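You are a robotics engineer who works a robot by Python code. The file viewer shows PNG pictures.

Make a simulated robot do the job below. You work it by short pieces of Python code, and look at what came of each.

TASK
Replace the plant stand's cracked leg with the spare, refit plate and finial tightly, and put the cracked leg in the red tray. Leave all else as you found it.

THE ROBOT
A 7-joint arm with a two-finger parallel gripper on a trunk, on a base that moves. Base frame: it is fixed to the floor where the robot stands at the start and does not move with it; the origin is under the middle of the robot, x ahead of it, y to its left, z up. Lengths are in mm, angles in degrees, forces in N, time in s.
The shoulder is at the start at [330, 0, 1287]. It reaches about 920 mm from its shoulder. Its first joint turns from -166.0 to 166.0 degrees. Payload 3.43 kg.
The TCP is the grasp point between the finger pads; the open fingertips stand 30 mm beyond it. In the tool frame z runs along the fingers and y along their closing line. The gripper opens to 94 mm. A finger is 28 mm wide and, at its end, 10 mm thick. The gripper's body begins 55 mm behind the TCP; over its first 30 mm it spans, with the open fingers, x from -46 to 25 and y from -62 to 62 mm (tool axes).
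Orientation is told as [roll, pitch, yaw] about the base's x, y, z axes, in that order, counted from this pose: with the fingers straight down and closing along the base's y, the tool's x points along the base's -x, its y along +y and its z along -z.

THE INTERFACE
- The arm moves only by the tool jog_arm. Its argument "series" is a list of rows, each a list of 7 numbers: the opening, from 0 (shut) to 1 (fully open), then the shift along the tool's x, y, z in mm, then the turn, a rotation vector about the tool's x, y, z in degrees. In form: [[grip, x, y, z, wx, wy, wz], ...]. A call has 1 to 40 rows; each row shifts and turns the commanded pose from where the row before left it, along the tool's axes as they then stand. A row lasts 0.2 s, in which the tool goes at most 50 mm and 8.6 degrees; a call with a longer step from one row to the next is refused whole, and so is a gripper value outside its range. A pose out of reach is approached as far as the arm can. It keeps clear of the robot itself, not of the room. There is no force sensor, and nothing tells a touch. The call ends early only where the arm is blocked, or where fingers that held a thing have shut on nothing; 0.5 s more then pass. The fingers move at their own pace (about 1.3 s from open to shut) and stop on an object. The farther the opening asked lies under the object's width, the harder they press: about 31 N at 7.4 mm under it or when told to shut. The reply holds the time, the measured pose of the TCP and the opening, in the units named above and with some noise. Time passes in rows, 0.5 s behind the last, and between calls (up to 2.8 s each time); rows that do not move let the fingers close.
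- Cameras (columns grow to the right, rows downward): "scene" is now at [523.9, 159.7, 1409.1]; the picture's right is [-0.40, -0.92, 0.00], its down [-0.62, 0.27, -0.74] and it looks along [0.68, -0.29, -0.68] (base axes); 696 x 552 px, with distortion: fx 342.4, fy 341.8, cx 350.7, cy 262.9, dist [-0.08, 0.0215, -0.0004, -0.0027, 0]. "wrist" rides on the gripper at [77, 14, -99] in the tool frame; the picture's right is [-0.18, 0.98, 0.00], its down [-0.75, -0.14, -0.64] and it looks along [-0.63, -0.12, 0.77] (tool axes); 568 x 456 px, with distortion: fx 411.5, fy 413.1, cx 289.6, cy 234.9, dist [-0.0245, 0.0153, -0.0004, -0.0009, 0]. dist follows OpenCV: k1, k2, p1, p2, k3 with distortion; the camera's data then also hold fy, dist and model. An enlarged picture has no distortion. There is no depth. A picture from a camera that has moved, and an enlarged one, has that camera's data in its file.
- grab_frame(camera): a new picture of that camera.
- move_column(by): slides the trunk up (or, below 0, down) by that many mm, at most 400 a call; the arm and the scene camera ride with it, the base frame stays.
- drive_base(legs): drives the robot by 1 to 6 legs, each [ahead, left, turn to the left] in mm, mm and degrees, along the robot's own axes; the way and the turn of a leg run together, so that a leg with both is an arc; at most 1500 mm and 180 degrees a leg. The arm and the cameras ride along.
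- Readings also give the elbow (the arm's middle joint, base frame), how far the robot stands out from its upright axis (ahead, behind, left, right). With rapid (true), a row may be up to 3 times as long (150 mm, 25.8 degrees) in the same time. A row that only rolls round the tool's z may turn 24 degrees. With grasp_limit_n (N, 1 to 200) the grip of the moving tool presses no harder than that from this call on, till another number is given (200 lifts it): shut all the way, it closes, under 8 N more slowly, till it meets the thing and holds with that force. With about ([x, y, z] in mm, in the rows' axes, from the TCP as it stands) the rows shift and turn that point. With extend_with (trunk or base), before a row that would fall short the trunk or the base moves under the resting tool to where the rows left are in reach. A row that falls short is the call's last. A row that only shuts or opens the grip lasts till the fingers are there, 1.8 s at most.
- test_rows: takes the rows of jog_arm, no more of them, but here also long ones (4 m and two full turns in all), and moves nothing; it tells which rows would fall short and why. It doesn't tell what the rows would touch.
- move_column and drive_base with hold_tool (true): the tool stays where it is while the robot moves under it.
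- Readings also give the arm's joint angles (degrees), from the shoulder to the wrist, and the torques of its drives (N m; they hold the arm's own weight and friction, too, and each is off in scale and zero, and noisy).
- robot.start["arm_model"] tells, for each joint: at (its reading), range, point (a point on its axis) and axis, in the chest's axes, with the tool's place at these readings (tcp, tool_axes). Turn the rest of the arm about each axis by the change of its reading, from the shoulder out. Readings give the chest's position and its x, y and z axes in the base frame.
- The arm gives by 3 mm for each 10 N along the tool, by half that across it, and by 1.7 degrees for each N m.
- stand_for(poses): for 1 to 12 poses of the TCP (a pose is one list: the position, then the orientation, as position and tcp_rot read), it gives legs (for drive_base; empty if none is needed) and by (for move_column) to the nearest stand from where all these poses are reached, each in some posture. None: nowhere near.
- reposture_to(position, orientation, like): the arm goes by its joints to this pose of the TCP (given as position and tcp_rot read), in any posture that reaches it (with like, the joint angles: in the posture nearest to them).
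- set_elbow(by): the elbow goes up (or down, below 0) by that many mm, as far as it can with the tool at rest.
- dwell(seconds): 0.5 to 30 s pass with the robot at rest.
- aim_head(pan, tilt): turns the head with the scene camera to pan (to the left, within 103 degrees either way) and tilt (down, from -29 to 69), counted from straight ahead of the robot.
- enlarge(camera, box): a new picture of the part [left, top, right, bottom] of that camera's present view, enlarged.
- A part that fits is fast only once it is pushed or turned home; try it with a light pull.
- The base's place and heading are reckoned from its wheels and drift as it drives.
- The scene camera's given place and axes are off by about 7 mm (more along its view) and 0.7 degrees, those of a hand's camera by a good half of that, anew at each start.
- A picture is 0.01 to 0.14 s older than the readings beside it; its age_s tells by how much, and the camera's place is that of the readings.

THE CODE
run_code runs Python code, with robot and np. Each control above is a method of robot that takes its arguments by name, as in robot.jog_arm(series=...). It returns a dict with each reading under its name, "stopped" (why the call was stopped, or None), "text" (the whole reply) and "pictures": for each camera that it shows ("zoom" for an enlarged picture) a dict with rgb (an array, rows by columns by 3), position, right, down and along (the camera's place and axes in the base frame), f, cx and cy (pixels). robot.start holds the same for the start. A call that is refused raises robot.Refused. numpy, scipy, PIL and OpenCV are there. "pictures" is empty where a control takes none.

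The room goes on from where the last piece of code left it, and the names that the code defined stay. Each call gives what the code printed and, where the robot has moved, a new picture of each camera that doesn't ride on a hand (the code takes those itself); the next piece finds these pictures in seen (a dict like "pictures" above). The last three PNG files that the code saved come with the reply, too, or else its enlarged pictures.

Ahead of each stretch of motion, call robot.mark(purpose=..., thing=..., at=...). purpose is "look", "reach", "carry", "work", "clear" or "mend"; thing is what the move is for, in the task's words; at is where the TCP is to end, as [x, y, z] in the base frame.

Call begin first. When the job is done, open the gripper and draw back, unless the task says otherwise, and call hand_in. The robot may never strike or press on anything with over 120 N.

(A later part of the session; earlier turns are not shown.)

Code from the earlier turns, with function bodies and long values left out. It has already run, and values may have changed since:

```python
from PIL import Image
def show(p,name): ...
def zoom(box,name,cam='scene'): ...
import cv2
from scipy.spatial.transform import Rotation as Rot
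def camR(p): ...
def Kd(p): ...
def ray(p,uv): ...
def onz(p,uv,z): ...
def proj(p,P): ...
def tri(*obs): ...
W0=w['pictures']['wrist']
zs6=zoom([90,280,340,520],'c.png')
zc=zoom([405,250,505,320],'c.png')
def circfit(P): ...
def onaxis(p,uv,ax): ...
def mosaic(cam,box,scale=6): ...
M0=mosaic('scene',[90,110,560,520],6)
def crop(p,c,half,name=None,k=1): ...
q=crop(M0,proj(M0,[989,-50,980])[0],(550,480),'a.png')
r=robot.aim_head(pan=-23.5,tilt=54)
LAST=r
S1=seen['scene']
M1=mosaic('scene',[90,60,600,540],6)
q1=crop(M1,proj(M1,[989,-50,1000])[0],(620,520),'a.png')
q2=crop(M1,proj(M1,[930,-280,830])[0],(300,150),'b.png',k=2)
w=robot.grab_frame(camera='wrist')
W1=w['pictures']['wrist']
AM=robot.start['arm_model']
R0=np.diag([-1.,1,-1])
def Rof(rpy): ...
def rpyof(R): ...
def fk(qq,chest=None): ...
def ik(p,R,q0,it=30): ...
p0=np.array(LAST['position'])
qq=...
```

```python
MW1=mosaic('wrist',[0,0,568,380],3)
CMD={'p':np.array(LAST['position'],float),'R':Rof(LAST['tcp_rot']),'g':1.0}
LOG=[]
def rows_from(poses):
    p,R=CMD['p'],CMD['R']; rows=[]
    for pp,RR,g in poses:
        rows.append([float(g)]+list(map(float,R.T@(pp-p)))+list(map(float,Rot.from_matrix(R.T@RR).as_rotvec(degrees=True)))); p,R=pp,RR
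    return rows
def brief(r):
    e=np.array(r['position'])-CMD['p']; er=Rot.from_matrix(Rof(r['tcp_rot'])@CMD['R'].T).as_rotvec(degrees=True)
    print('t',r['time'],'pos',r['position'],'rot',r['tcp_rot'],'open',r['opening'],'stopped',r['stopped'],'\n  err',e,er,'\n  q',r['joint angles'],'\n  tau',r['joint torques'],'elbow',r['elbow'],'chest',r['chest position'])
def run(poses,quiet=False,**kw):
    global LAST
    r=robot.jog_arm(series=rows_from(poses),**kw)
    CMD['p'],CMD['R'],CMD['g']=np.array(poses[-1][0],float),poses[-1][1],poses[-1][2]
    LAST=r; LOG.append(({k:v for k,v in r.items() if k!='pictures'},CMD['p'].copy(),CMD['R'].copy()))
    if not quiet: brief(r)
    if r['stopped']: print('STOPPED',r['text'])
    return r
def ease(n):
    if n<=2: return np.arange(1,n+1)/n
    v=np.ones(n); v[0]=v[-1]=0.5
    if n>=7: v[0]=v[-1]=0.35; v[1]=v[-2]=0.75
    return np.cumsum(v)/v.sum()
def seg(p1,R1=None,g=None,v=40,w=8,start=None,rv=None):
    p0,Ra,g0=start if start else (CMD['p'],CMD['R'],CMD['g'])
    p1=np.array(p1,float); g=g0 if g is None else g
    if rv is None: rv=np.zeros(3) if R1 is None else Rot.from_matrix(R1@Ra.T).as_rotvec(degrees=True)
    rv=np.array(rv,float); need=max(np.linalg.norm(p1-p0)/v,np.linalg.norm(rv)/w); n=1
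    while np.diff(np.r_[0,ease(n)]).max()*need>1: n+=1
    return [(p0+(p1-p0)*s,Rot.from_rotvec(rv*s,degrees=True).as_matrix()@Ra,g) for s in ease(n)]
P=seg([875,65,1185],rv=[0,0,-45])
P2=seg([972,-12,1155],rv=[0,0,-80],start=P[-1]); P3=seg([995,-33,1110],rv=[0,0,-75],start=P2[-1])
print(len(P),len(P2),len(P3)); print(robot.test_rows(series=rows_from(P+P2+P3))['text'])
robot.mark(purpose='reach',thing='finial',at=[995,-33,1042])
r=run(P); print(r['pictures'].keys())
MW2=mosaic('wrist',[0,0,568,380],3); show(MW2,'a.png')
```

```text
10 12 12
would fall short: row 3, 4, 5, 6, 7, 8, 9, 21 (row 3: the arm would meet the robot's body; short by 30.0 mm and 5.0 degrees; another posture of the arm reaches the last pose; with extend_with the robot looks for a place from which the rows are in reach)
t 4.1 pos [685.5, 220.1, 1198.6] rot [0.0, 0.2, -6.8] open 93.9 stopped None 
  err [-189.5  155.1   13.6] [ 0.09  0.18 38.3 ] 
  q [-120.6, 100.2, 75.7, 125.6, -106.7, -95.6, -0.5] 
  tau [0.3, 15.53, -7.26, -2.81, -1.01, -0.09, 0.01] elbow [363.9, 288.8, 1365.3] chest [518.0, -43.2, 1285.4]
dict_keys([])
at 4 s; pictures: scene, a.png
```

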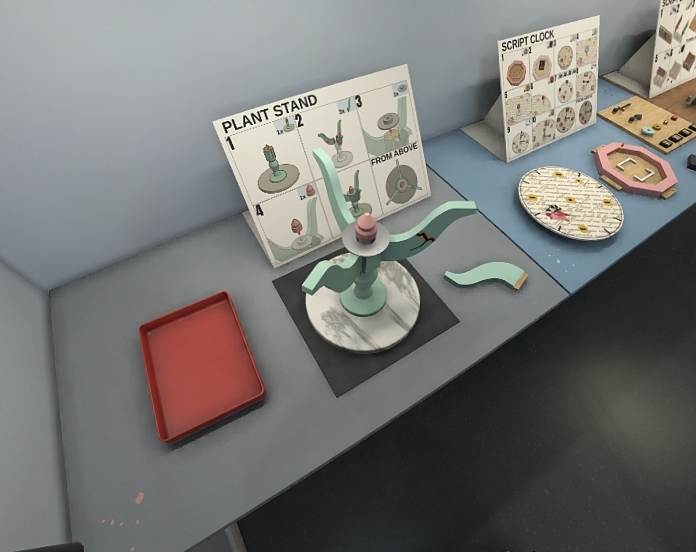

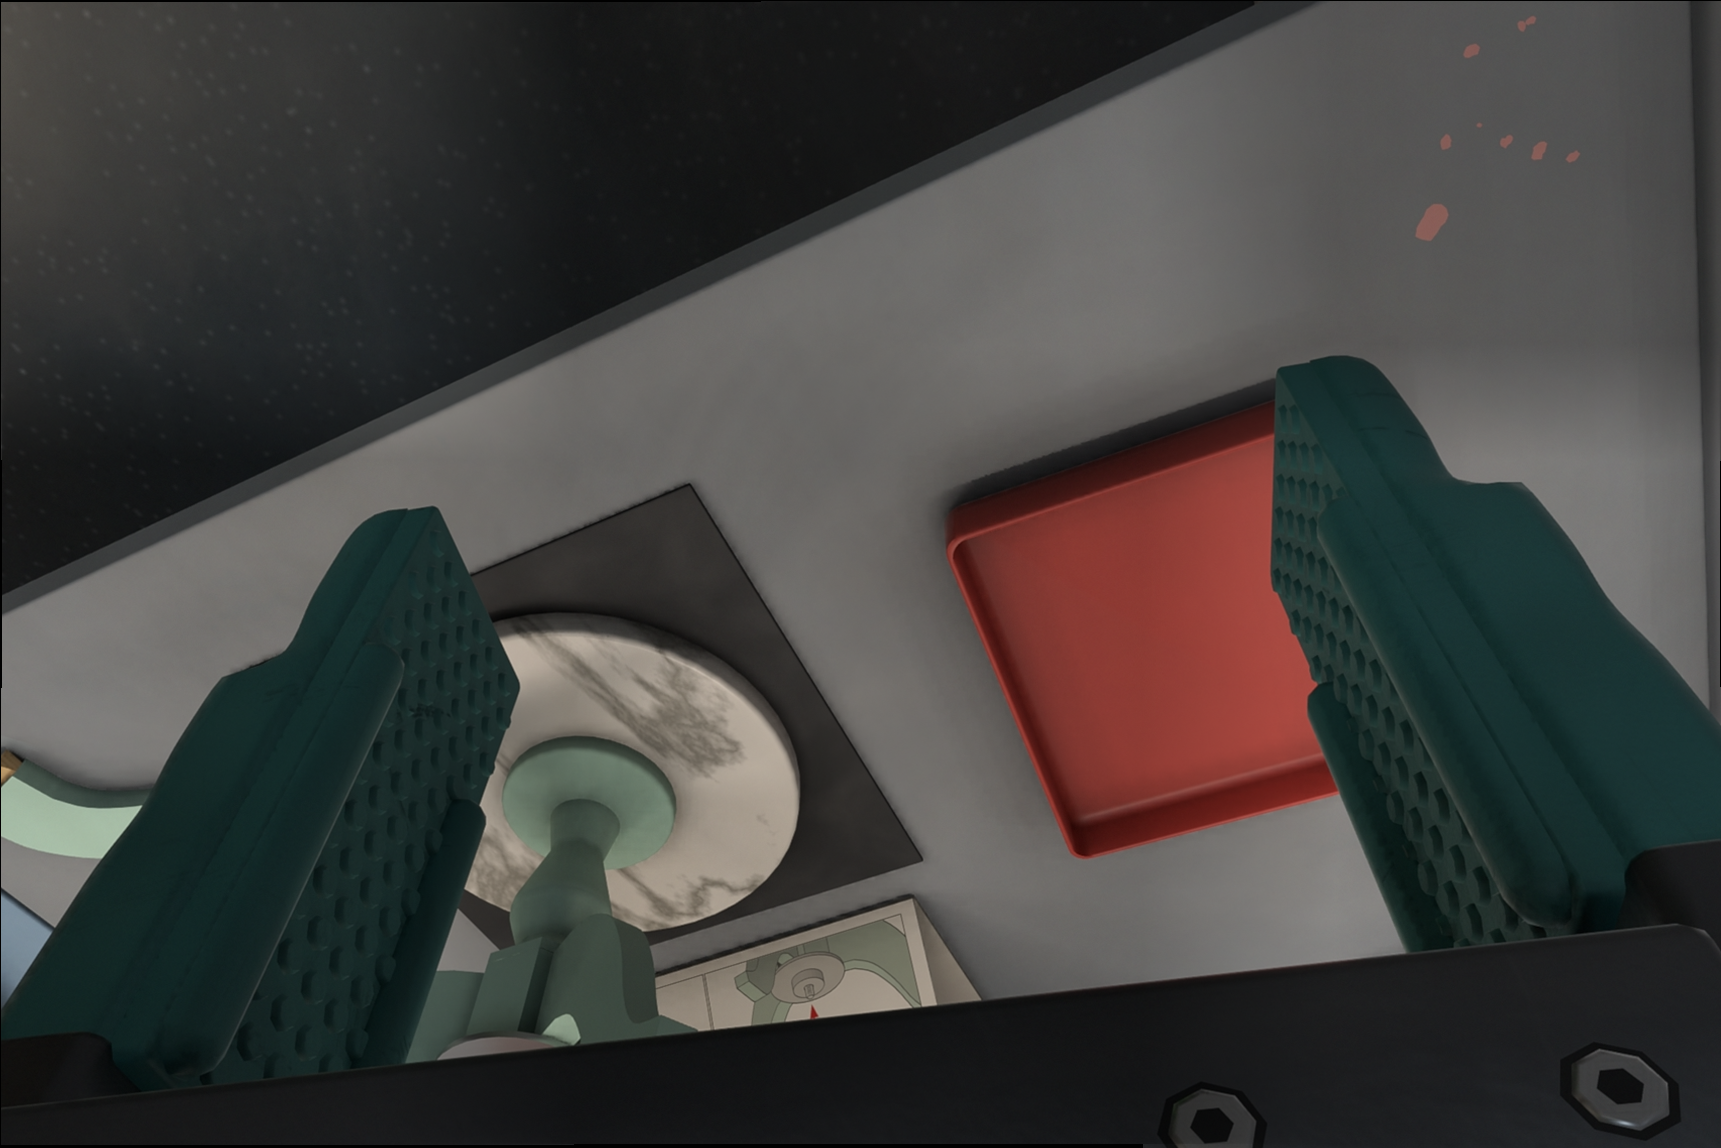

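```python
print(r['text'])
def sync():
    CMD['p']=np.array(LAST['position'],float); CMD['R']=Rof(LAST['tcp_rot'])
sync()
from scipy.interpolate import CubicSpline
def curve(pts,rv=None,R1=None,g=None,v=42,w=8.2,start=None,rwin=(0,1)):
    # Bezier path through control points; turning spread over the way
    p0,Ra,g0=start if start else (CMD['p'],CMD['R'],CMD['g']); g=g0 if g is None else g
    C=np.array([p0]+[np.array(x,float) for x in pts]); from scipy.special import comb
    u=np.linspace(0,1,400); m=len(C)-1
    X=sum(comb(m,i)*((1-u)**(m-i)*u**i)[:,None]*C[i] for i in range(m+1))
    L=np.r_[0,np.cumsum(np.linalg.norm(np.diff(X,axis=0),axis=1))]
    if rv is None: rv=np.zeros(3) if R1 is None else Rot.from_matrix(R1@Ra.T).as_rotvec(degrees=True)
    rv=np.array(rv,float); a=np.clip((L/L[-1]-rwin[0])/(rwin[1]-rwin[0]),0,1)
    T=np.r_[0,np.cumsum(np.maximum(np.diff(L)/v,np.diff(a)*np.linalg.norm(rv)/w))]; n=1
    while np.diff(np.r_[0,ease(n)]).max()*T[-1]>1: n+=1
    return [(np.array([np.interp(s*T[-1],T,X[:,k]) for k in range(3)]),Rot.from_rotvec(rv*np.interp(s*T[-1],T,a),degrees=True).as_matrix()@Ra,g) for s in ease(n)]
def test(P):
    if len(P)>40: P=P[::-1][::int(np.ceil(len(P)/40))][::-1]
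    t=robot.test_rows(series=rows_from(P)); return t['text']
P=curve([[800,200,1160],[890,85,1150]],R1=Rof([0,0,-50]))
P2=seg([965,-2,1130],rv=[0,0,-75],start=P[-1]); P3=seg([995,-33,1105],rv=[0,0,-75],start=P2[-1])
print(len(P),len(P2),len(P3),test(P+P2+P3))
print(robot.test_rows(series=rows_from(P)))
```

```text
time: 4.1
position: [685.5, 220.1, 1198.6]
tcp_rot: [0.0, 0.2, -6.8]
opening: 93.9
joint angles: [-120.6, 100.2, 75.7, 125.6, -106.7, -95.6, -0.5]
joint torques: [0.3, 15.53, -7.26, -2.81, -1.01, -0.09, 0.01]
elbow: [363.9, 288.8, 1365.3]
out of reach, approached as far as the arm can: row 3 (row 3: the arm would meet the robot's body; short by 29.0 mm and 5.0 degrees)
joints allow a turn about the tool's z of: [170.0, -30.0]
trunk travel left (down, up): [-482.0, 128.0]
robot x, y, heading: [185.7, -41.4, -0.0]
stands out: [553.0, 450.0, 414.0, 323.0]
chest position: [518.0, -43.2, 1285.4]
chest axes: [[1.0, -0.0035, -0.0001], [0.0035, 1.0, -0.0001], [0.0001, 0.0001, 1.0]]
head pan, tilt: [-23.5, 54.0]
8 12 12 would fall short: row 1, 2, 3, 4, 5, 6, 7, 8, 9 (row 1: the arm would meet the robot's body; short by 10.0 mm and 2.0 degrees; another posture of the arm reaches the last pose; with extend_with the robot looks for a place from which the rows are in reach)
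{'stopped': None, 'text': "would fall short: row 1, 2, 3, 4, 5, 6, 7, 8 (row 1: the arm would meet the robot's body; short by 10.0 mm and 2.0 degrees; another posture of the arm reaches the last pose; with extend_with the robot looks for a place from which the rows are in reach)", 'would fall short': "row 1, 2, 3, 4, 5, 6, 7, 8 (row 1: the arm would meet the robot's body; short by 10.0 mm and 2.0 degrees; another posture of the arm reaches the last pose; with extend_with the robot looks for a place from which the rows are in reach)", 'pictures': {}}
at 4 s; pictures: scene
```

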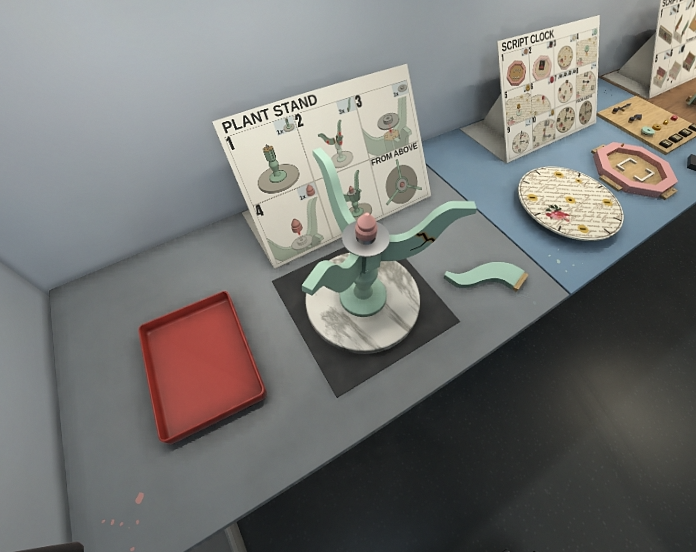

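```python
for pts in [[[760,260,1150],[850,220,1130],[900,90,1135]],[[720,240,1130],[830,200,1120],[900,90,1135]],[[800,280,1180],[930,240,1150],[930,110,1140]],[[700,235,1100],[800,150,1100],[880,60,1130]]]:
    P=curve(pts,R1=Rof([0,0,-55]))
    P2=seg([965,-2,1125],rv=[0,0,-70],start=P[-1]); P3=seg([995,-33,1105],rv=[0,0,-75],start=P2[-1]); P4=seg([995,-33,1040],start=P3[-1])
    print(len(P),len(P2),len(P3),test(P+P2+P3+P4))
```

```text
9 11 12 would fall short: row 5 (row 5: the arm would meet the robot's body; short by 9.0 mm and 1.0 degrees; another posture of the arm reaches the last pose; with extend_with the robot looks for a place from which the rows are in reach)
9 11 12 every row is in reach
10 11 12 would fall short: row 5, 6, 7, 8, 9, 10, 11, 12, 13, 14, 15, 16, 17, 18, 19, 20, 21, 24, 25, 27, 28, 29, 34, 35 (row 5: the arm would meet the robot's body; short by 23.0 mm and 3.0 degrees; another posture of the arm reaches the last pose; with extend_with the robot looks for a place from which the rows are in reach)
9 11 12 every row is in reach
at 4 s; pictures: scene
```

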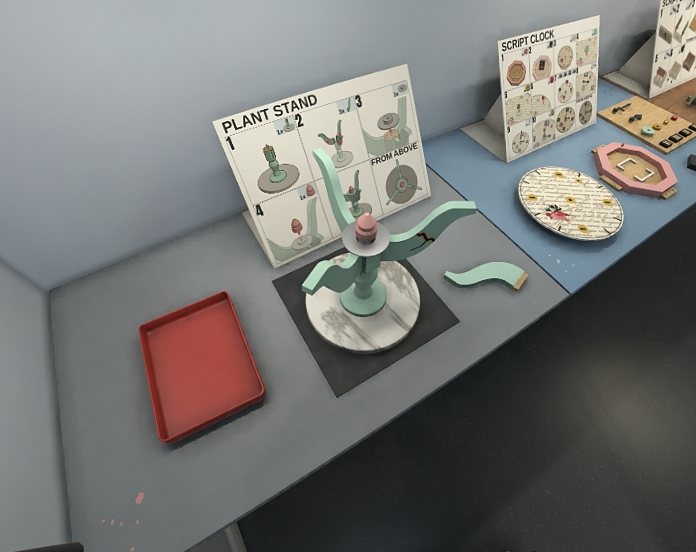

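```python
def go(P,**kw):
    t=test(P)
    if 'every row is in reach' not in t: raise RuntimeError(t)
    r=run(P,**kw)
    if 'out of reach' in r['text'] or r['stopped']: print(r['text']); sync(); raise RuntimeError('short')
    return r
P=curve([[720,240,1130],[830,200,1120],[900,90,1135]],R1=Rof([0,0,-55]))
r=go(P)
MW3=mosaic('wrist',[0,0,568,380],3); show(MW3,'a.png')
```

```text
t 7.0 pos [899.5, 89.8, 1134.9] rot [0.0, -0.2, -54.9] open 93.9 stopped None 
  err [-0.5 -0.2 -0.1] [-0.16 -0.11  0.1 ] 
  q [-72.6, 80.1, 73.1, 110.4, -86.4, -109.0, 19.0] 
  tau [0.17, 19.14, -8.26, 0.54, -0.99, -0.16, -0.02] elbow [663.8, 294.9, 1236.6] chest [518.1, -44.0, 1288.1]
at 7 s; pictures: scene, a.png
```

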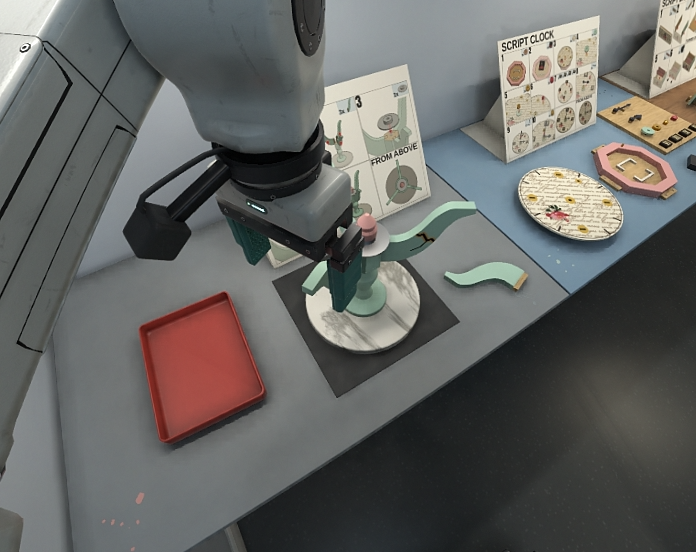

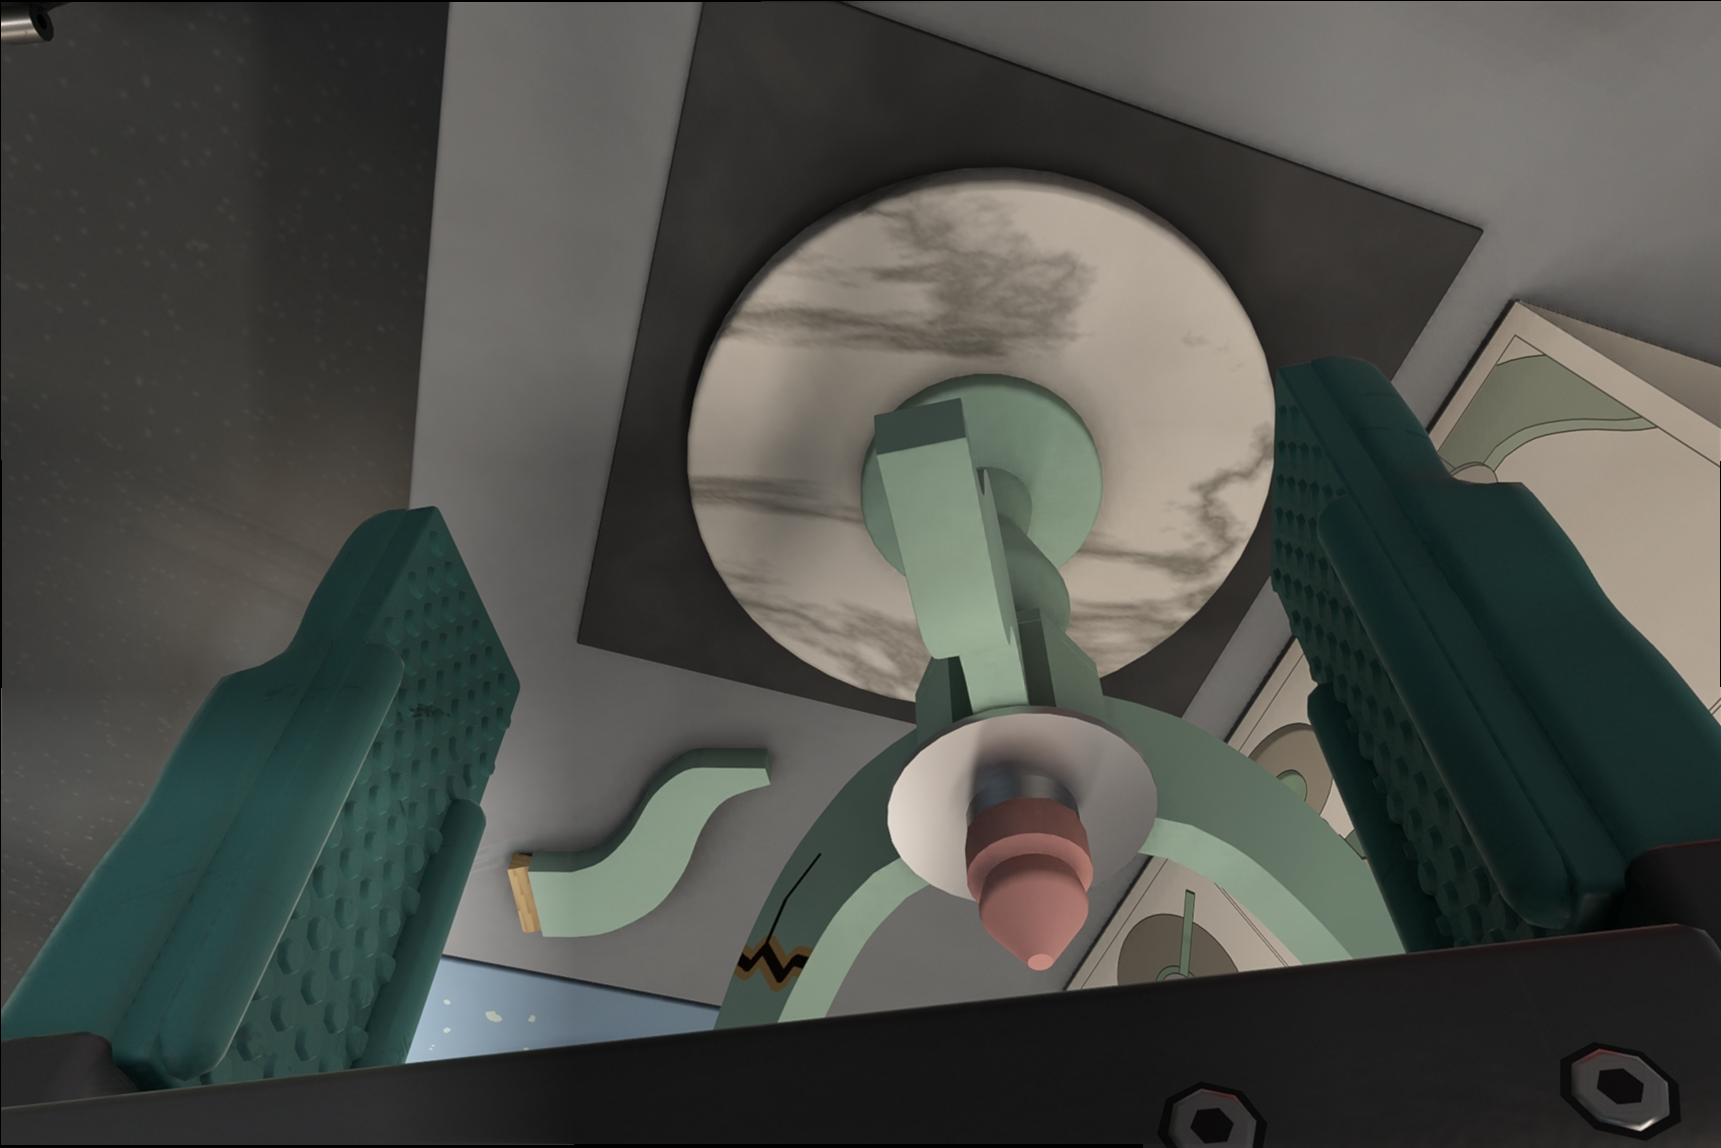

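```python
print(tri((q1,(557.5,377)),(MW3,(1040.5,961.5))), tri((q1,(166.5,803)),(MW3,(966,437))))
r=go(seg([965,-2,1125],R1=Rof([0,0,-130])))
MW4=mosaic('wrist',[0,0,568,380],3); show(MW4,'a.png')
r=go(seg([995,-34,1105],R1=Rof([0,0,-190])))
MW5=mosaic('wrist',[0,0,568,380],3); show(MW5,'b.png')
```

```text
(array([ 999.63,  -35.31, 1048.37]), [1.12, 1.12]) (array([ 917.1 ,   86.11, 1060.98]), [1.22, 1.22])
t 9.6 pos [964.8, -1.5, 1125.8] rot [0.1, -0.1, -130.0] open 93.9 stopped None 
  err [-0.2  0.5  0.8] [-0.14 -0.01  0.  ] 
  q [-55.6, 81.7, 75.0, 101.4, -84.6, -106.2, 85.7] 
  tau [0.6, 20.79, -8.95, 0.33, -1.02, -0.05, -0.1] elbow [756.1, 239.2, 1242.3] chest [518.1, -42.8, 1286.6]
t 12.0 pos [995.0, -33.7, 1106.6] rot [0.1, 0.3, 170.0] open 93.9 stopped None 
  err [0.  0.3 1.6] [-0.15 -0.28 -0.  ] 
  q [-49.9, 83.7, 79.6, 95.7, -84.6, -100.6, 145.2] 
  tau [-0.3, 20.57, -9.52, 0.95, -0.97, 0.02, -0.08] elbow [783.3, 212.5, 1254.2] chest [517.4, -43.5, 1287.2]
at 12 s; pictures: scene, a.png, b.png
```

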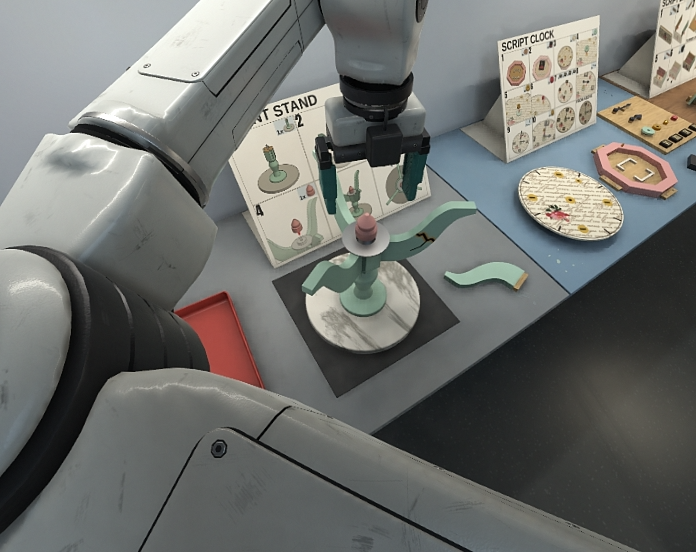

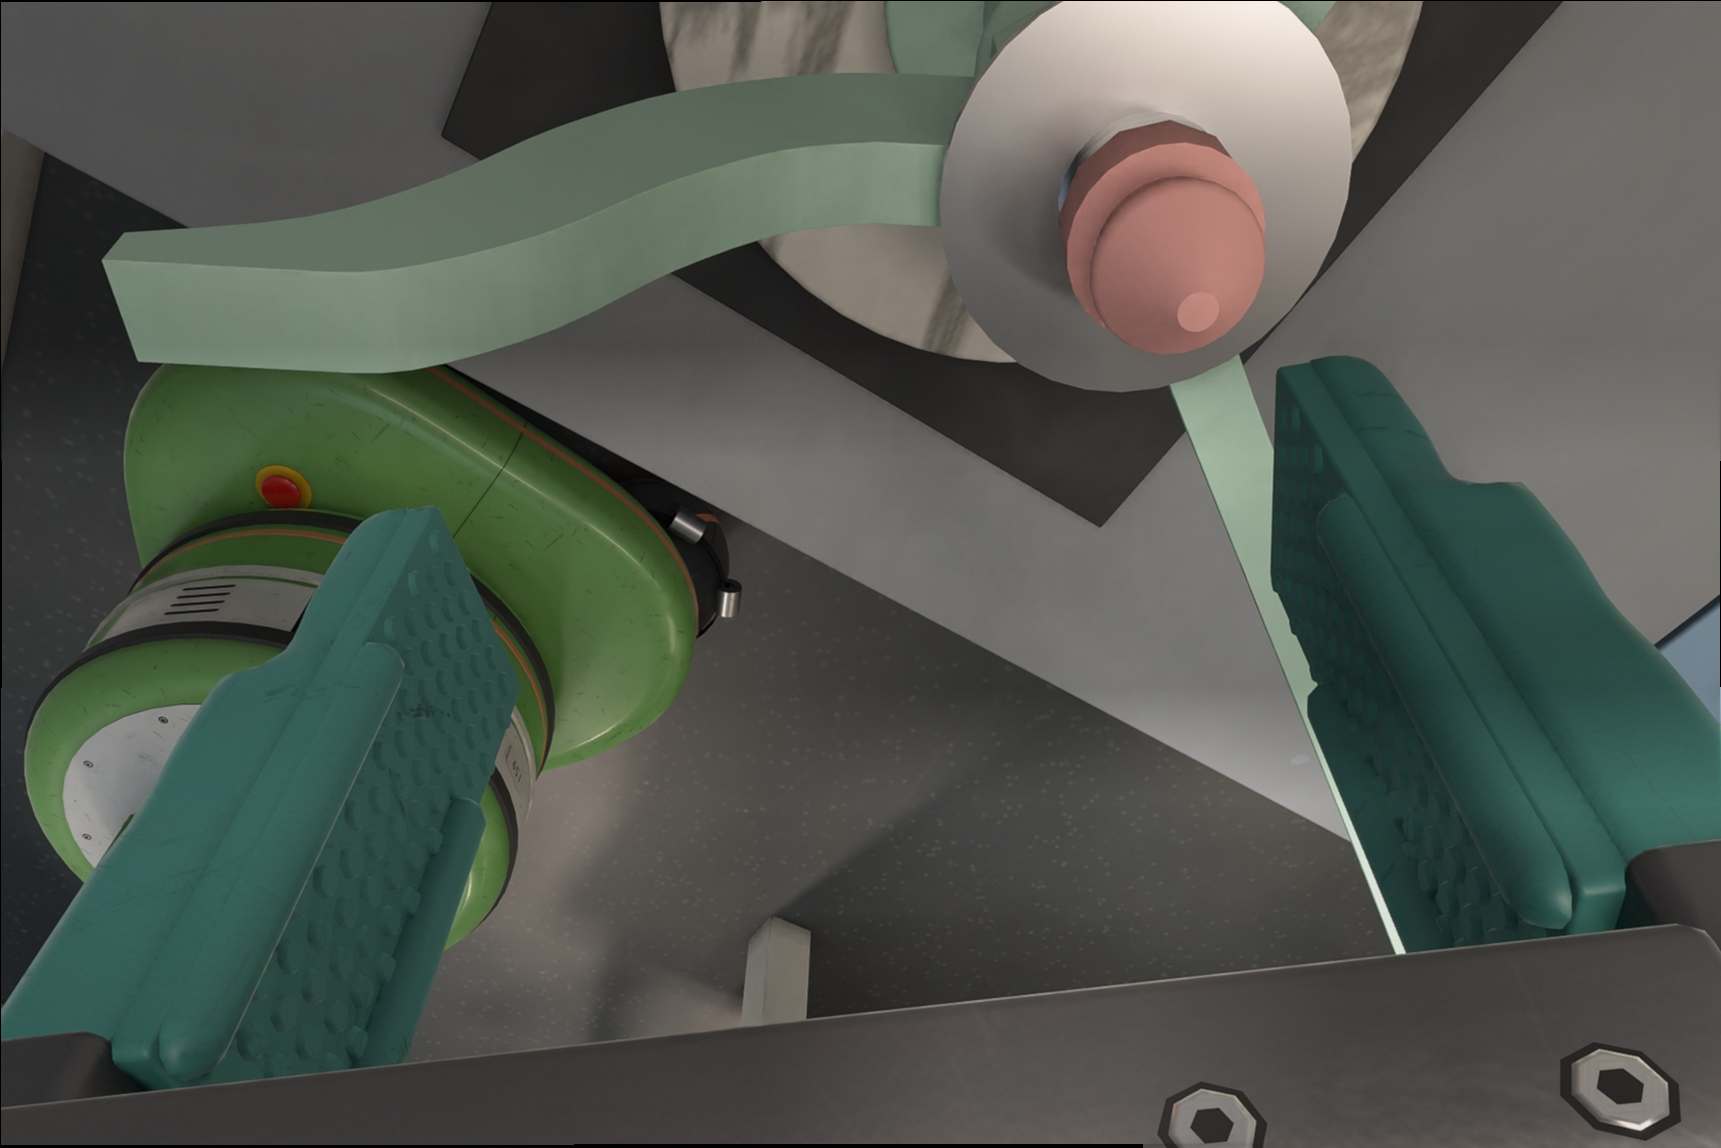

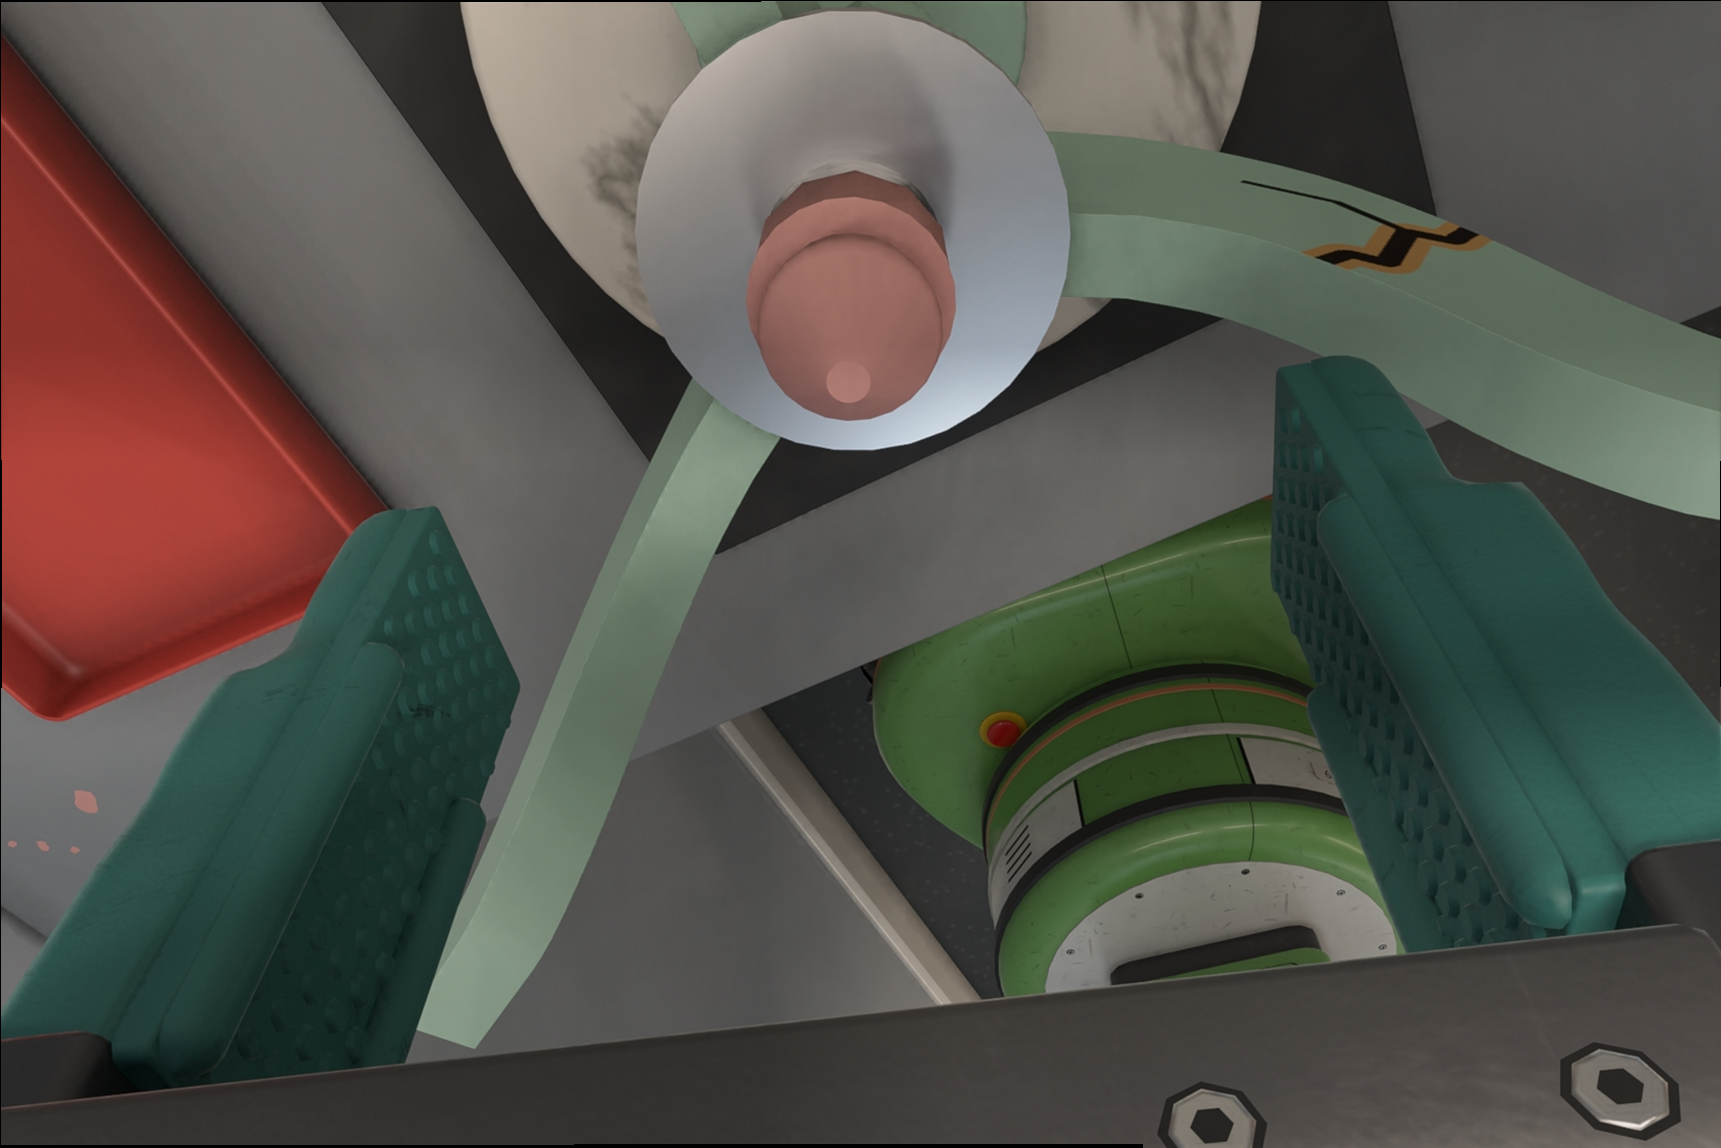

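```python
from scipy.optimize import least_squares
def conv(src,uv,dst): return ((uv[0]-src['cx'])/src['f']*dst['f']+dst['cx'],(uv[1]-src['cy'])/src['f']*dst['f']+dst['cy'])
def subpix(p,uv,win=6):
    g=cv2.cvtColor(np.ascontiguousarray(p['rgb']),cv2.COLOR_RGB2GRAY).astype(np.float32)
    c=np.array([[uv]],np.float32); cv2.cornerSubPix(g,c,(win,win),(1,1),(3,50,0.01)); return tuple(map(float,c[0,0]))
def blob(p,uv,rad=30,tol=14):
    x,y=int(uv[0]),int(uv[1]); x0,y0=max(0,x-rad),max(0,y-rad)
    a=cv2.GaussianBlur(p['rgb'][y0:y+rad,x0:x+rad].astype(np.float32),(0,0),0.8)
    m=(np.linalg.norm(a-a[y-y0,x-x0],axis=2)<tol).astype(np.uint8); n,l=cv2.connectedComponents(m); yy,xx=np.nonzero(l==l[y-y0,x-x0]); return (xx.mean()+x0,yy.mean()+y0)
def via(src,uv,dst):
    o,v=ray(src,uv); c=camR(src).T@v; return (c[0]/c[2]*dst['f']+dst['cx'],c[1]/c[2]*dst['f']+dst['cy'])
IM=dict(M1=M1,MW1=MW1,MW2=MW2,MW3=MW3,MW4=MW4,MW5=MW5,M0=M0)
Q1=lambda uv:conv(q1,uv,M1); Q2=lambda uv:conv(q2,uv,M1); Q0=lambda uv:conv(q,uv,M0)
raw={
'tip':dict(M1=Q1((557.5,377)),MW3=(1040.5,961.5),MW4=(1198,312),MW5=(848,382),M0=Q0((492,305.5))),
'La':dict(M1=Q1((166.5,803)),MW3=(966,437),MW4=(102,260),M0=Q0((173,546))),
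'Lb':dict(M1=Q1((229,835)),MW3=(877,456),MW4=(138,361),MW5=(475,1048),M0=Q0((218,566))),
'Lc':dict(M1=Q1((228,868)),MW3=(875,415)),
'Ld':dict(M1=Q1((167,836)),MW3=(961,398),MW4=(124,232)),
'mat1':dict(MW2=(691,484),MW4=(441,135),M1=via(S1,(337,397),M1),MW1=via(W1,(198.5,175.5),MW1),M0=conv(zs6,(590,214),M0)),
'mat2':dict(M1=Q1((1124,1026)),MW3=(577,642),MW4=(1101,527),MW1=via(W1,(39,221),MW1),M0=Q0((1005,927))),
'mat3':dict(MW2=(923,860),MW3=(1483,231),M1=via(S1,(272,281),M1),MW1=via(W1,(263,298),MW1),M0=Q0((39,739))),
'crack':dict(M1=Q1((818,595)),MW3=(820,854),MW5=(1241,182),M0=Q0((709.5,505))),
'spot':dict(MW2=(1432,222),MW5=(86,801),M1=via(S1,(140,498),M1),M0=conv(zs6,(191,402),M0)),
'spot2':dict(MW2=(1539,150),MW5=(43,846),M1=via(S1,(112,522),M1),MW1=via(W1,(466,104.5),MW1),M0=conv(zs6,(130,449.5),M0)),
'sp_tip':dict(M1=Q1((1039,720)),MW3=(770,784),M0=Q0((936,690))),
'sp_top':dict(M1=Q2((925,392)),MW3=(531,871),M0=conv(zc,(491,335),M0)),
'sp_bot':dict(M1=Q2((1060,209)),MW3=(543,936),M0=conv(zc,(557,259),M0)),
'Cn':dict(M0=Q0((993.5,270)),M1=Q1((1225,340))),'Cf':dict(M0=Q0((986,243)),M1=Q1((1211,295))),
}
OBS={}
for k,d in raw.items():
    OBS[k]={}
    for im,uv in d.items():
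        if k in('tip','crack'): u=uv
        elif k.startswith('spot'): u=blob(IM[im],uv,50,25)
        else: u=subpix(IM[im],uv,9 if k.startswith('mat') else 6)
        dd=np.hypot(u[0]-uv[0],u[1]-uv[1])
        if dd>2.5: print(k,im,'moved',round(dd,1))
        OBS[k][im]=u
def corrected(p,c,n=np.zeros(6)):
    R=camR(p); o=dict(p); Rn=Rot.from_rotvec(n[3:],degrees=True).as_matrix()@R@Rot.from_rotvec(c[3:],degrees=True).as_matrix()
    o['position']=np.array(p['position'])+R@c[:3]+n[:3]; o['right'],o['down'],o['along']=Rn.T; return o
def pin(p,P):
    Q=(np.atleast_2d(P)-p['position'])@np.array([p['right'],p['down'],p['along']]).T
    return Q[:,:2]/Q[:,2:]*p['f']+[p['cx'],p['cy']]
def BA(verbose=True):
    global CAL,PT,IMC
    ims=list(IM); ks=list(OBS)
    X0=np.array([tri(*[(IM[i],uv) for i,uv in OBS[k].items()])[0] for k in ks])
    def unpack(x):
        cal=dict(scene=x[:6],wrist=x[6:12]); N=x[12:12+6*len(ims)].reshape(-1,6); X=x[12+6*len(ims):].reshape(-1,3)
        return cal,N,X,{i:corrected(IM[i],cal[IM[i]['cam']],N[j]) for j,i in enumerate(ims)}
    def res(x):
        cal,N,X,C=unpack(x); r=[cal['scene']/np.array([4,4,7,.5,.5,.5]),cal['wrist']/np.array([2.5,2.5,4,.3,.3,.3])]
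        for j,i in enumerate(ims): r.append(N[j]/(np.array([6,6,.5,.1,.1,.6]) if i=='M0' else np.array([.35,.35,.35,.08,.08,.08])))
        for k,Xk in zip(ks,X):
            for i,uv in OBS[k].items(): r.append((pin(C[i],Xk)[0]-uv)/(1.5 if k.startswith('mat') else 0.8))
        return np.concatenate(r)
    s=least_squares(res,np.r_[np.zeros(12+6*len(ims)),X0.ravel()],loss='soft_l1',f_scale=2)
    CAL,N,X,IMC=unpack(s.x); PT=dict(zip(ks,X)); sd=np.sqrt(np.diag(np.linalg.inv(s.jac.T@s.jac)))
    if verbose:
        print('cost',s.cost,CAL,sd[:12]); 
        for j,i in enumerate(ims): print(i,N[j])
        for j,k in enumerate(ks): print(k,PT[k],sd[12+6*len(ims):].reshape(-1,3)[j],[round(float(np.linalg.norm(pin(IMC[i],PT[k])[0]-uv)),1) for i,uv in OBS[k].items()])
BA()
```

```text
Lb MW3 moved 3.2
mat1 M1 moved 6.7
mat1 MW1 moved 3.1
mat1 M0 moved 6.3
mat2 MW1 moved 3.3
mat3 M1 moved 3.8
mat3 MW1 moved 2.7
spot2 M1 moved 3.4
sp_top MW3 moved 5.6
cost 85.3259714938347 {'scene': array([-2.27, -3.99,  1.48, -0.13,  0.04,  0.16]), 'wrist': array([ 1.39, -1.04,  0.51,  0.02,  0.19, -0.08])} [0.97 1.85 2.61 0.12 0.15 0.14 0.58 1.84 2.29 0.08 0.11 0.15]
M1 [ 0.01  0.01 -0.06  0.02 -0.03 -0.01]
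MW1 [ 0.04  0.01 -0.06 -0.    0.01  0.01]
MW2 [-0.1  -0.    0.03 -0.01  0.03  0.  ]
MW3 [ 0.11 -0.18 -0.04 -0.04 -0.04  0.04]
MW4 [ 0.11  0.33  0.79  0.01 -0.02  0.01]
MW5 [-0.17 -0.14 -0.63  0.   -0.   -0.06]
M0 [ 1.49  0.06  0.15 -0.03  0.05 -0.09]
tip [1002.34  -34.38 1048.37] [0.58 0.5  2.88] [0.7, 2.2, 0.3, 0.2, 1.4]
La [ 918.48   88.07 1064.31] [0.43 0.47 2.86] [0.3, 0.6, 0.4, 1.1]
Lb [ 907.27   79.69 1064.35] [0.4  0.44 2.86] [0.2, 0.8, 0.8, 0.8, 0.4]
Lc [ 906.4    80.98 1054.33] [0.44 0.47 2.89] [0.4, 0.4]
Ld [ 917.44   89.41 1054.27] [0.43 0.47 2.86] [0.4, 0.4, 0.1]
mat1 [851.25  82.36 803.66] [0.54 0.47 3.27] [0.5, 0.5, 0.8, 0.7, 1.0]
mat2 [ 885.31 -186.1   804.78] [0.84 1.13 3.39] [1.0, 2.1, 1.6, 0.5, 0.9]
mat3 [1121.01  116.16  803.48] [2.09 0.97 4.  ] [0.5, 0.3, 0.4, 0.6, 0.3]
crack [ 977.5  -102.97  963.83] [0.66 0.66 2.99] [8.5, 16.2, 0.7, 3.9]
spot [831.14 405.64 802.16] [1.2  1.26 3.26] [0.1, 0.2, 0.1, 0.1]
spot2 [815.56 445.09 802.11] [1.3  1.37 3.27] [0.1, 0.2, 0.2, 0.2, 0.3]
sp_tip [ 991.3  -221.22  813.98] [1.22 1.56 3.48] [0.1, 0.3, 0.4]
sp_top [ 902.41 -327.43  814.34] [1.21 1.95 3.47] [0.5, 2.1, 0.4]
sp_bot [ 922.91 -373.91  814.02] [1.37 2.26 3.51] [0.2, 0.5, 0.2]
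Cn [ 939.28 -169.83 1063.74] [1.07 1.25 3.05] [0.3, 0.2]
Cf [ 952.14 -174.99 1063.84] [1.14 1.3  3.06] [0.1, 0.1]
at 12 s; pictures: none, as the robot has not moved
```

```python
del OBS['crack']['MW5']; BA()
# nominal camera-in-tool from readings
def toolpose(r): return np.array(r['position'],float),Rof(r['tcp_rot'])
ts=[];Rs=[]
for m,l in [(MW2,LOG[0]),(MW3,LOG[1]),(MW4,LOG[2]),(MW5,LOG[3])]:
    p,R=toolpose(l[0]); ts.append(R.T@(m['position']-p)); Rs.append(R.T@camR(m)); print(ts[-1],Rot.from_matrix(Rs[-1]).as_rotvec(degrees=True))
TC=np.mean(ts,0); RC=Rot.from_matrix(Rs).mean().as_matrix()
def intool(m):
    o=dict(m); o['position']=TC; o['right'],o['down'],o['along']=RC.T; return corrected(o,CAL['wrist'])
def onplane(p,uv,n,d):
    o,v=ray(p,uv); n=np.array(n,float); return o+v*(d-n@o)/(n@v)
T5=intool(MW5)
for uv,s in [((436,507),-1),((520,685),-1),((1279,368),1),((1271,580),1)]: print(onplane(T5,uv,[0,1,0],s*46.95),onplane(T5,uv,[0,0,1],30))
def draw(p,lines,name=None,col=(255,255,0)):
    im=np.ascontiguousarray(p['rgb']).copy()
    for L in lines:
        uv=pin(p,np.array(L,float)); cv2.polylines(im,[np.round(uv*16).astype(np.int32)],False,col,1,cv2.LINE_AA,4)
    if name: Image.fromarray(im).save(name)
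    return im
def circ(c,r,z,n=60,a0=0): 
    a=np.radians(a0)+np.linspace(0,2*np.pi,n+1); return np.c_[c[0]+r*np.cos(a),c[1]+r*np.sin(a),np.full(n+1,z)]
AX=PT['tip'][:2]; zt=PT['tip'][2]
L=[circ(AX,36,zt-51),circ(AX,16.3,zt-30),circ(AX,16.3,zt-41,12),circ(AX,15,zt-51)]
ims=[]
for k,h,kk in [('M1',170,2),('MW3',170,2),('MW5',226.7,1.5)]:
    c=crop(IMC[k],pin(IMC[k],np.r_[AX,zt-35])[0],h,k=kk); ims.append(draw(c,L))
Image.fromarray(np.hstack(ims)).save('a.png')
```

```text
cost 13.721379822131826 {'scene': array([-1.61, -3.78,  2.08, -0.16, -0.07,  0.12]), 'wrist': array([ 1.3 , -1.06,  0.11,  0.06,  0.21, -0.23])} [0.96 1.84 2.59 0.12 0.15 0.14 0.59 1.84 2.28 0.08 0.11 0.15]
M1 [ 0.01  0.01 -0.04  0.01 -0.   -0.  ]
MW1 [ 0.07  0.02 -0.09  0.03 -0.    0.01]
MW2 [-0.07  0.03  0.05  0.01  0.01 -0.01]
MW3 [ 0.01 -0.14 -0.08 -0.05 -0.01 -0.02]
MW4 [0.07 0.2  0.51 0.01 0.04 0.04]
MW5 [-0.09 -0.11 -0.34 -0.02 -0.05  0.01]
M0 [ 1.06 -0.84  0.11 -0.01  0.01 -0.01]
tip [1002.4   -34.26 1047.73] [0.57 0.51 2.87] [0.6, 0.9, 0.4, 0.2, 0.5]
La [ 917.99   88.23 1064.14] [0.43 0.48 2.85] [0.1, 0.6, 0.3, 0.9]
Lb [ 906.79   79.82 1064.17] [0.4  0.45 2.85] [0.2, 0.9, 0.8, 0.6, 0.6]
Lc [ 905.86   81.14 1054.23] [0.44 0.48 2.88] [0.4, 0.3]
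Ld [ 916.94   89.59 1054.08] [0.43 0.48 2.85] [0.5, 0.4, 0.1]
mat1 [850.75  82.68 804.16] [0.54 0.49 3.25] [0.4, 0.4, 0.5, 0.7, 0.8]
mat2 [ 885.21 -185.13  805.41] [0.83 1.09 3.36] [0.3, 0.1, 0.4, 0.7, 0.2]
mat3 [1118.8   117.07  805.21] [2.05 1.01 3.97] [0.8, 0.8, 0.2, 0.5, 0.5]
crack [968.68 -95.73 973.54] [0.71 0.76 3.  ] [0.6, 0.8, 0.3]
spot [830.27 405.84 801.88] [1.22 1.28 3.26] [0.2, 0.1, 0.1, 0.0]
spot2 [814.59 445.26 801.85] [1.32 1.39 3.26] [0.1, 0.1, 0.0, 0.2, 0.1]
sp_tip [ 989.73 -218.44  816.6 ] [1.18 1.51 3.45] [0.1, 0.3, 0.3]
sp_top [ 901.49 -323.97  817.17] [1.2  1.88 3.43] [0.6, 2.0, 0.4]
sp_bot [ 921.87 -369.91  817.  ] [1.35 2.17 3.47] [0.1, 0.5, 0.3]
Cn [ 938.46 -168.31 1064.31] [1.05 1.2  3.03] [0.2, 0.2]
Cf [ 951.21 -173.36 1064.46] [1.11 1.25 3.04] [0.0, 0.0]
[ 77.5   13.56 -99.43] [-29.1  -34.87  95.99]
[  77.55   15.76 -100.17] [-28.9  -34.97  96.05]
[ 77.54  14.85 -99.01] [-28.91 -34.98  95.9 ]
[  78.79   14.4  -100.66] [-29.04 -34.85  96.11]
[ 15.11 -46.95  24.95] [ 12.54 -49.52  30.  ]
[-11.69 -46.95  25.02] [-15.31 -49.48  30.  ]
[17.49 46.95 20.28] [12.54 49.47 30.  ]
[-9.49 46.95 21.04] [-16.04  49.26  30.  ]
at 12 s; pictures: none, as the robot has not moved
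```

View /workdir/runs/start0/a.png

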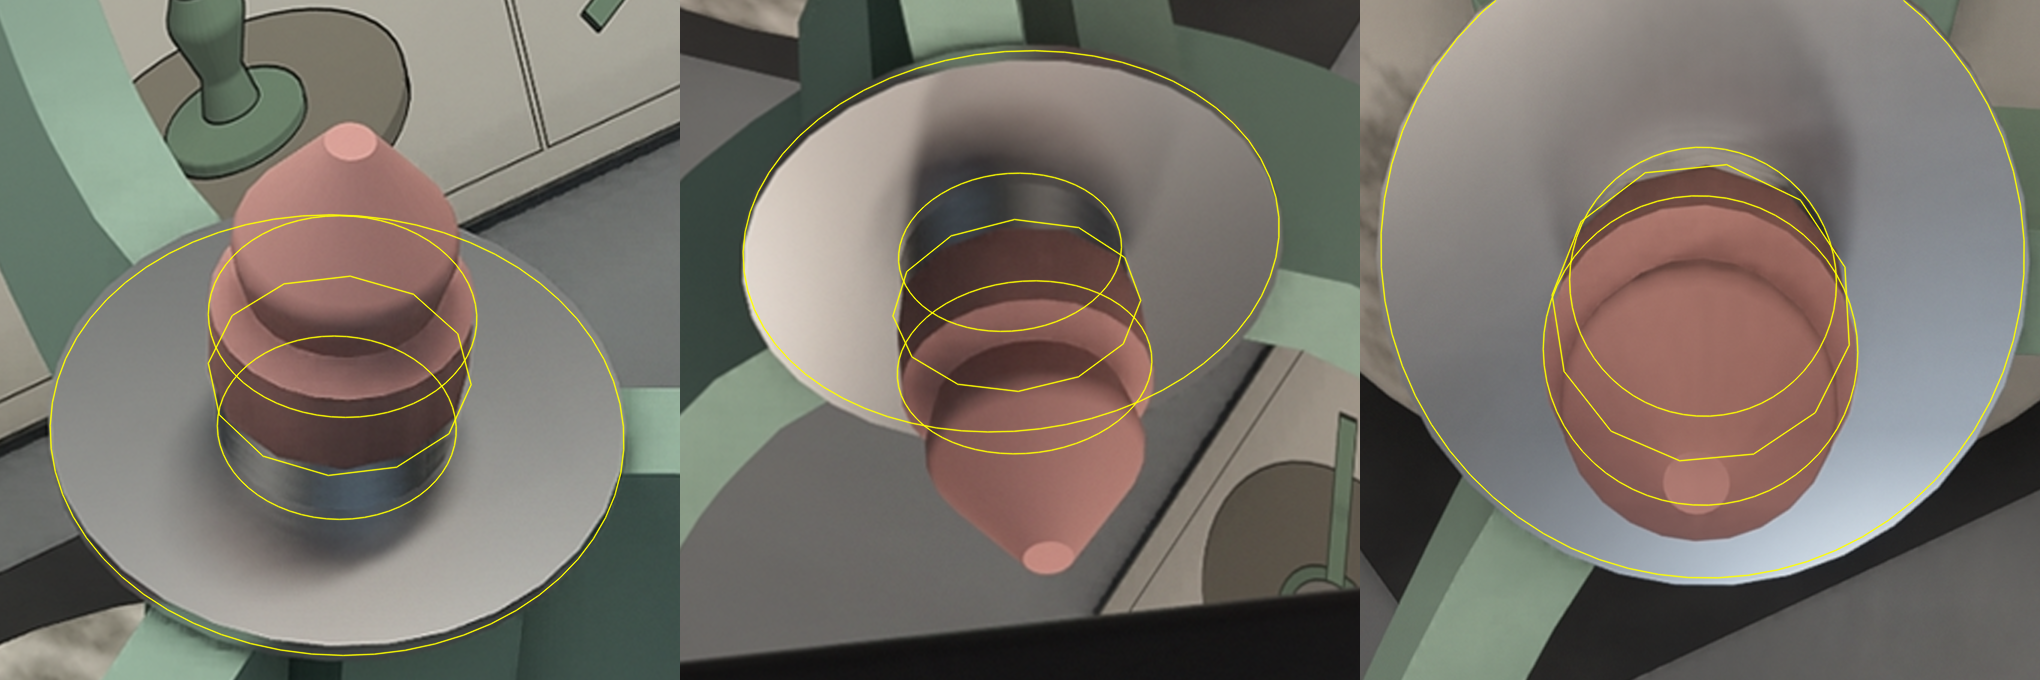

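```python
print([m['sd'] for m in (MW2,MW3,MW4,MW5)], MW5['position'])
for i in range(4):
    w=robot.grab_frame(camera='wrist'); print(w['text'], w['pictures']['wrist']['position'], w['pictures']['wrist']['along']*100)
p,R=toolpose(robot.start); print(R.T@(W0['position']-p),Rot.from_matrix(R.T@camR(W0)).as_rotvec(degrees=True))
print([a for a in dir(robot) if not a.startswith('_')])
```

```text
[array([0., 0., 0.]), array([0., 0., 0.]), array([0., 0., 0.]), array([0., 0., 0.])] [1069.6  -61.3 1207.7]
taken [1069.6  -61.3 1207.7] [-59.74  22.31 -77.03]
taken [1069.6  -61.3 1207.7] [-59.74  22.31 -77.03]
taken [1069.6  -61.3 1207.7] [-59.74  22.31 -77.03]
taken [1069.6  -61.3 1207.7] [-59.74  22.31 -77.03]
[  76.98   13.96 -100.52] [-29.01 -34.87  96.01]
['Refused', 'start']
at 12 s; pictures: none, as the robot has not moved
```

```python
r=go(curve([[1002,-34.3,1090],[1002.4,-34.4,1040]],R1=Rof([0,0,171.6]),g=0.53,v=22))
MW6=mosaic('wrist',[0,0,568,380],3); show(MW6,'a.png')
TC=np.array([77.3,14.2,-99.4])
def tool_from_cam(m):
    R=camR(m)@RC.T; return m['position']-R@TC,R
p,R=tool_from_cam(MW6); print(p,rpyof(R))
def szoom(P,half=58,name=None):
    s=robot.grab_frame(camera='scene')['pictures']['scene']; u,v=proj(corrected(s,CAL['scene']),P)[0]
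    hh=half*552/696; z=robot.enlarge(camera='scene',box=[int(u-half),int(v-hh),int(u+half),int(v+hh)])['pictures']['zoom']; z=dict(z); z['cam']='scene'
    if name: show(z,name)
    return z
Z6=szoom([1002,-34,1020],name='b.png')
```

```text
t 13.3 pos [1002.7, -35.4, 1041.6] rot [0.1, 0.2, 171.4] open 49.7 stopped None 
  err [ 0.3 -1.   1.6] [-0.13 -0.18 -0.2 ] 
  q [-49.9, 78.9, 84.6, 94.1, -79.3, -95.9, 145.3] 
  tau [-0.03, 21.01, -9.24, 1.68, -1.08, -0.04, -0.11] elbow [780.5, 210.4, 1220.7] chest [517.4, -43.5, 1287.3]
[1002.57  -35.02 1042.39] [  0.1    0.21 171.32]
at 13 s; pictures: scene, a.png, b.png
```

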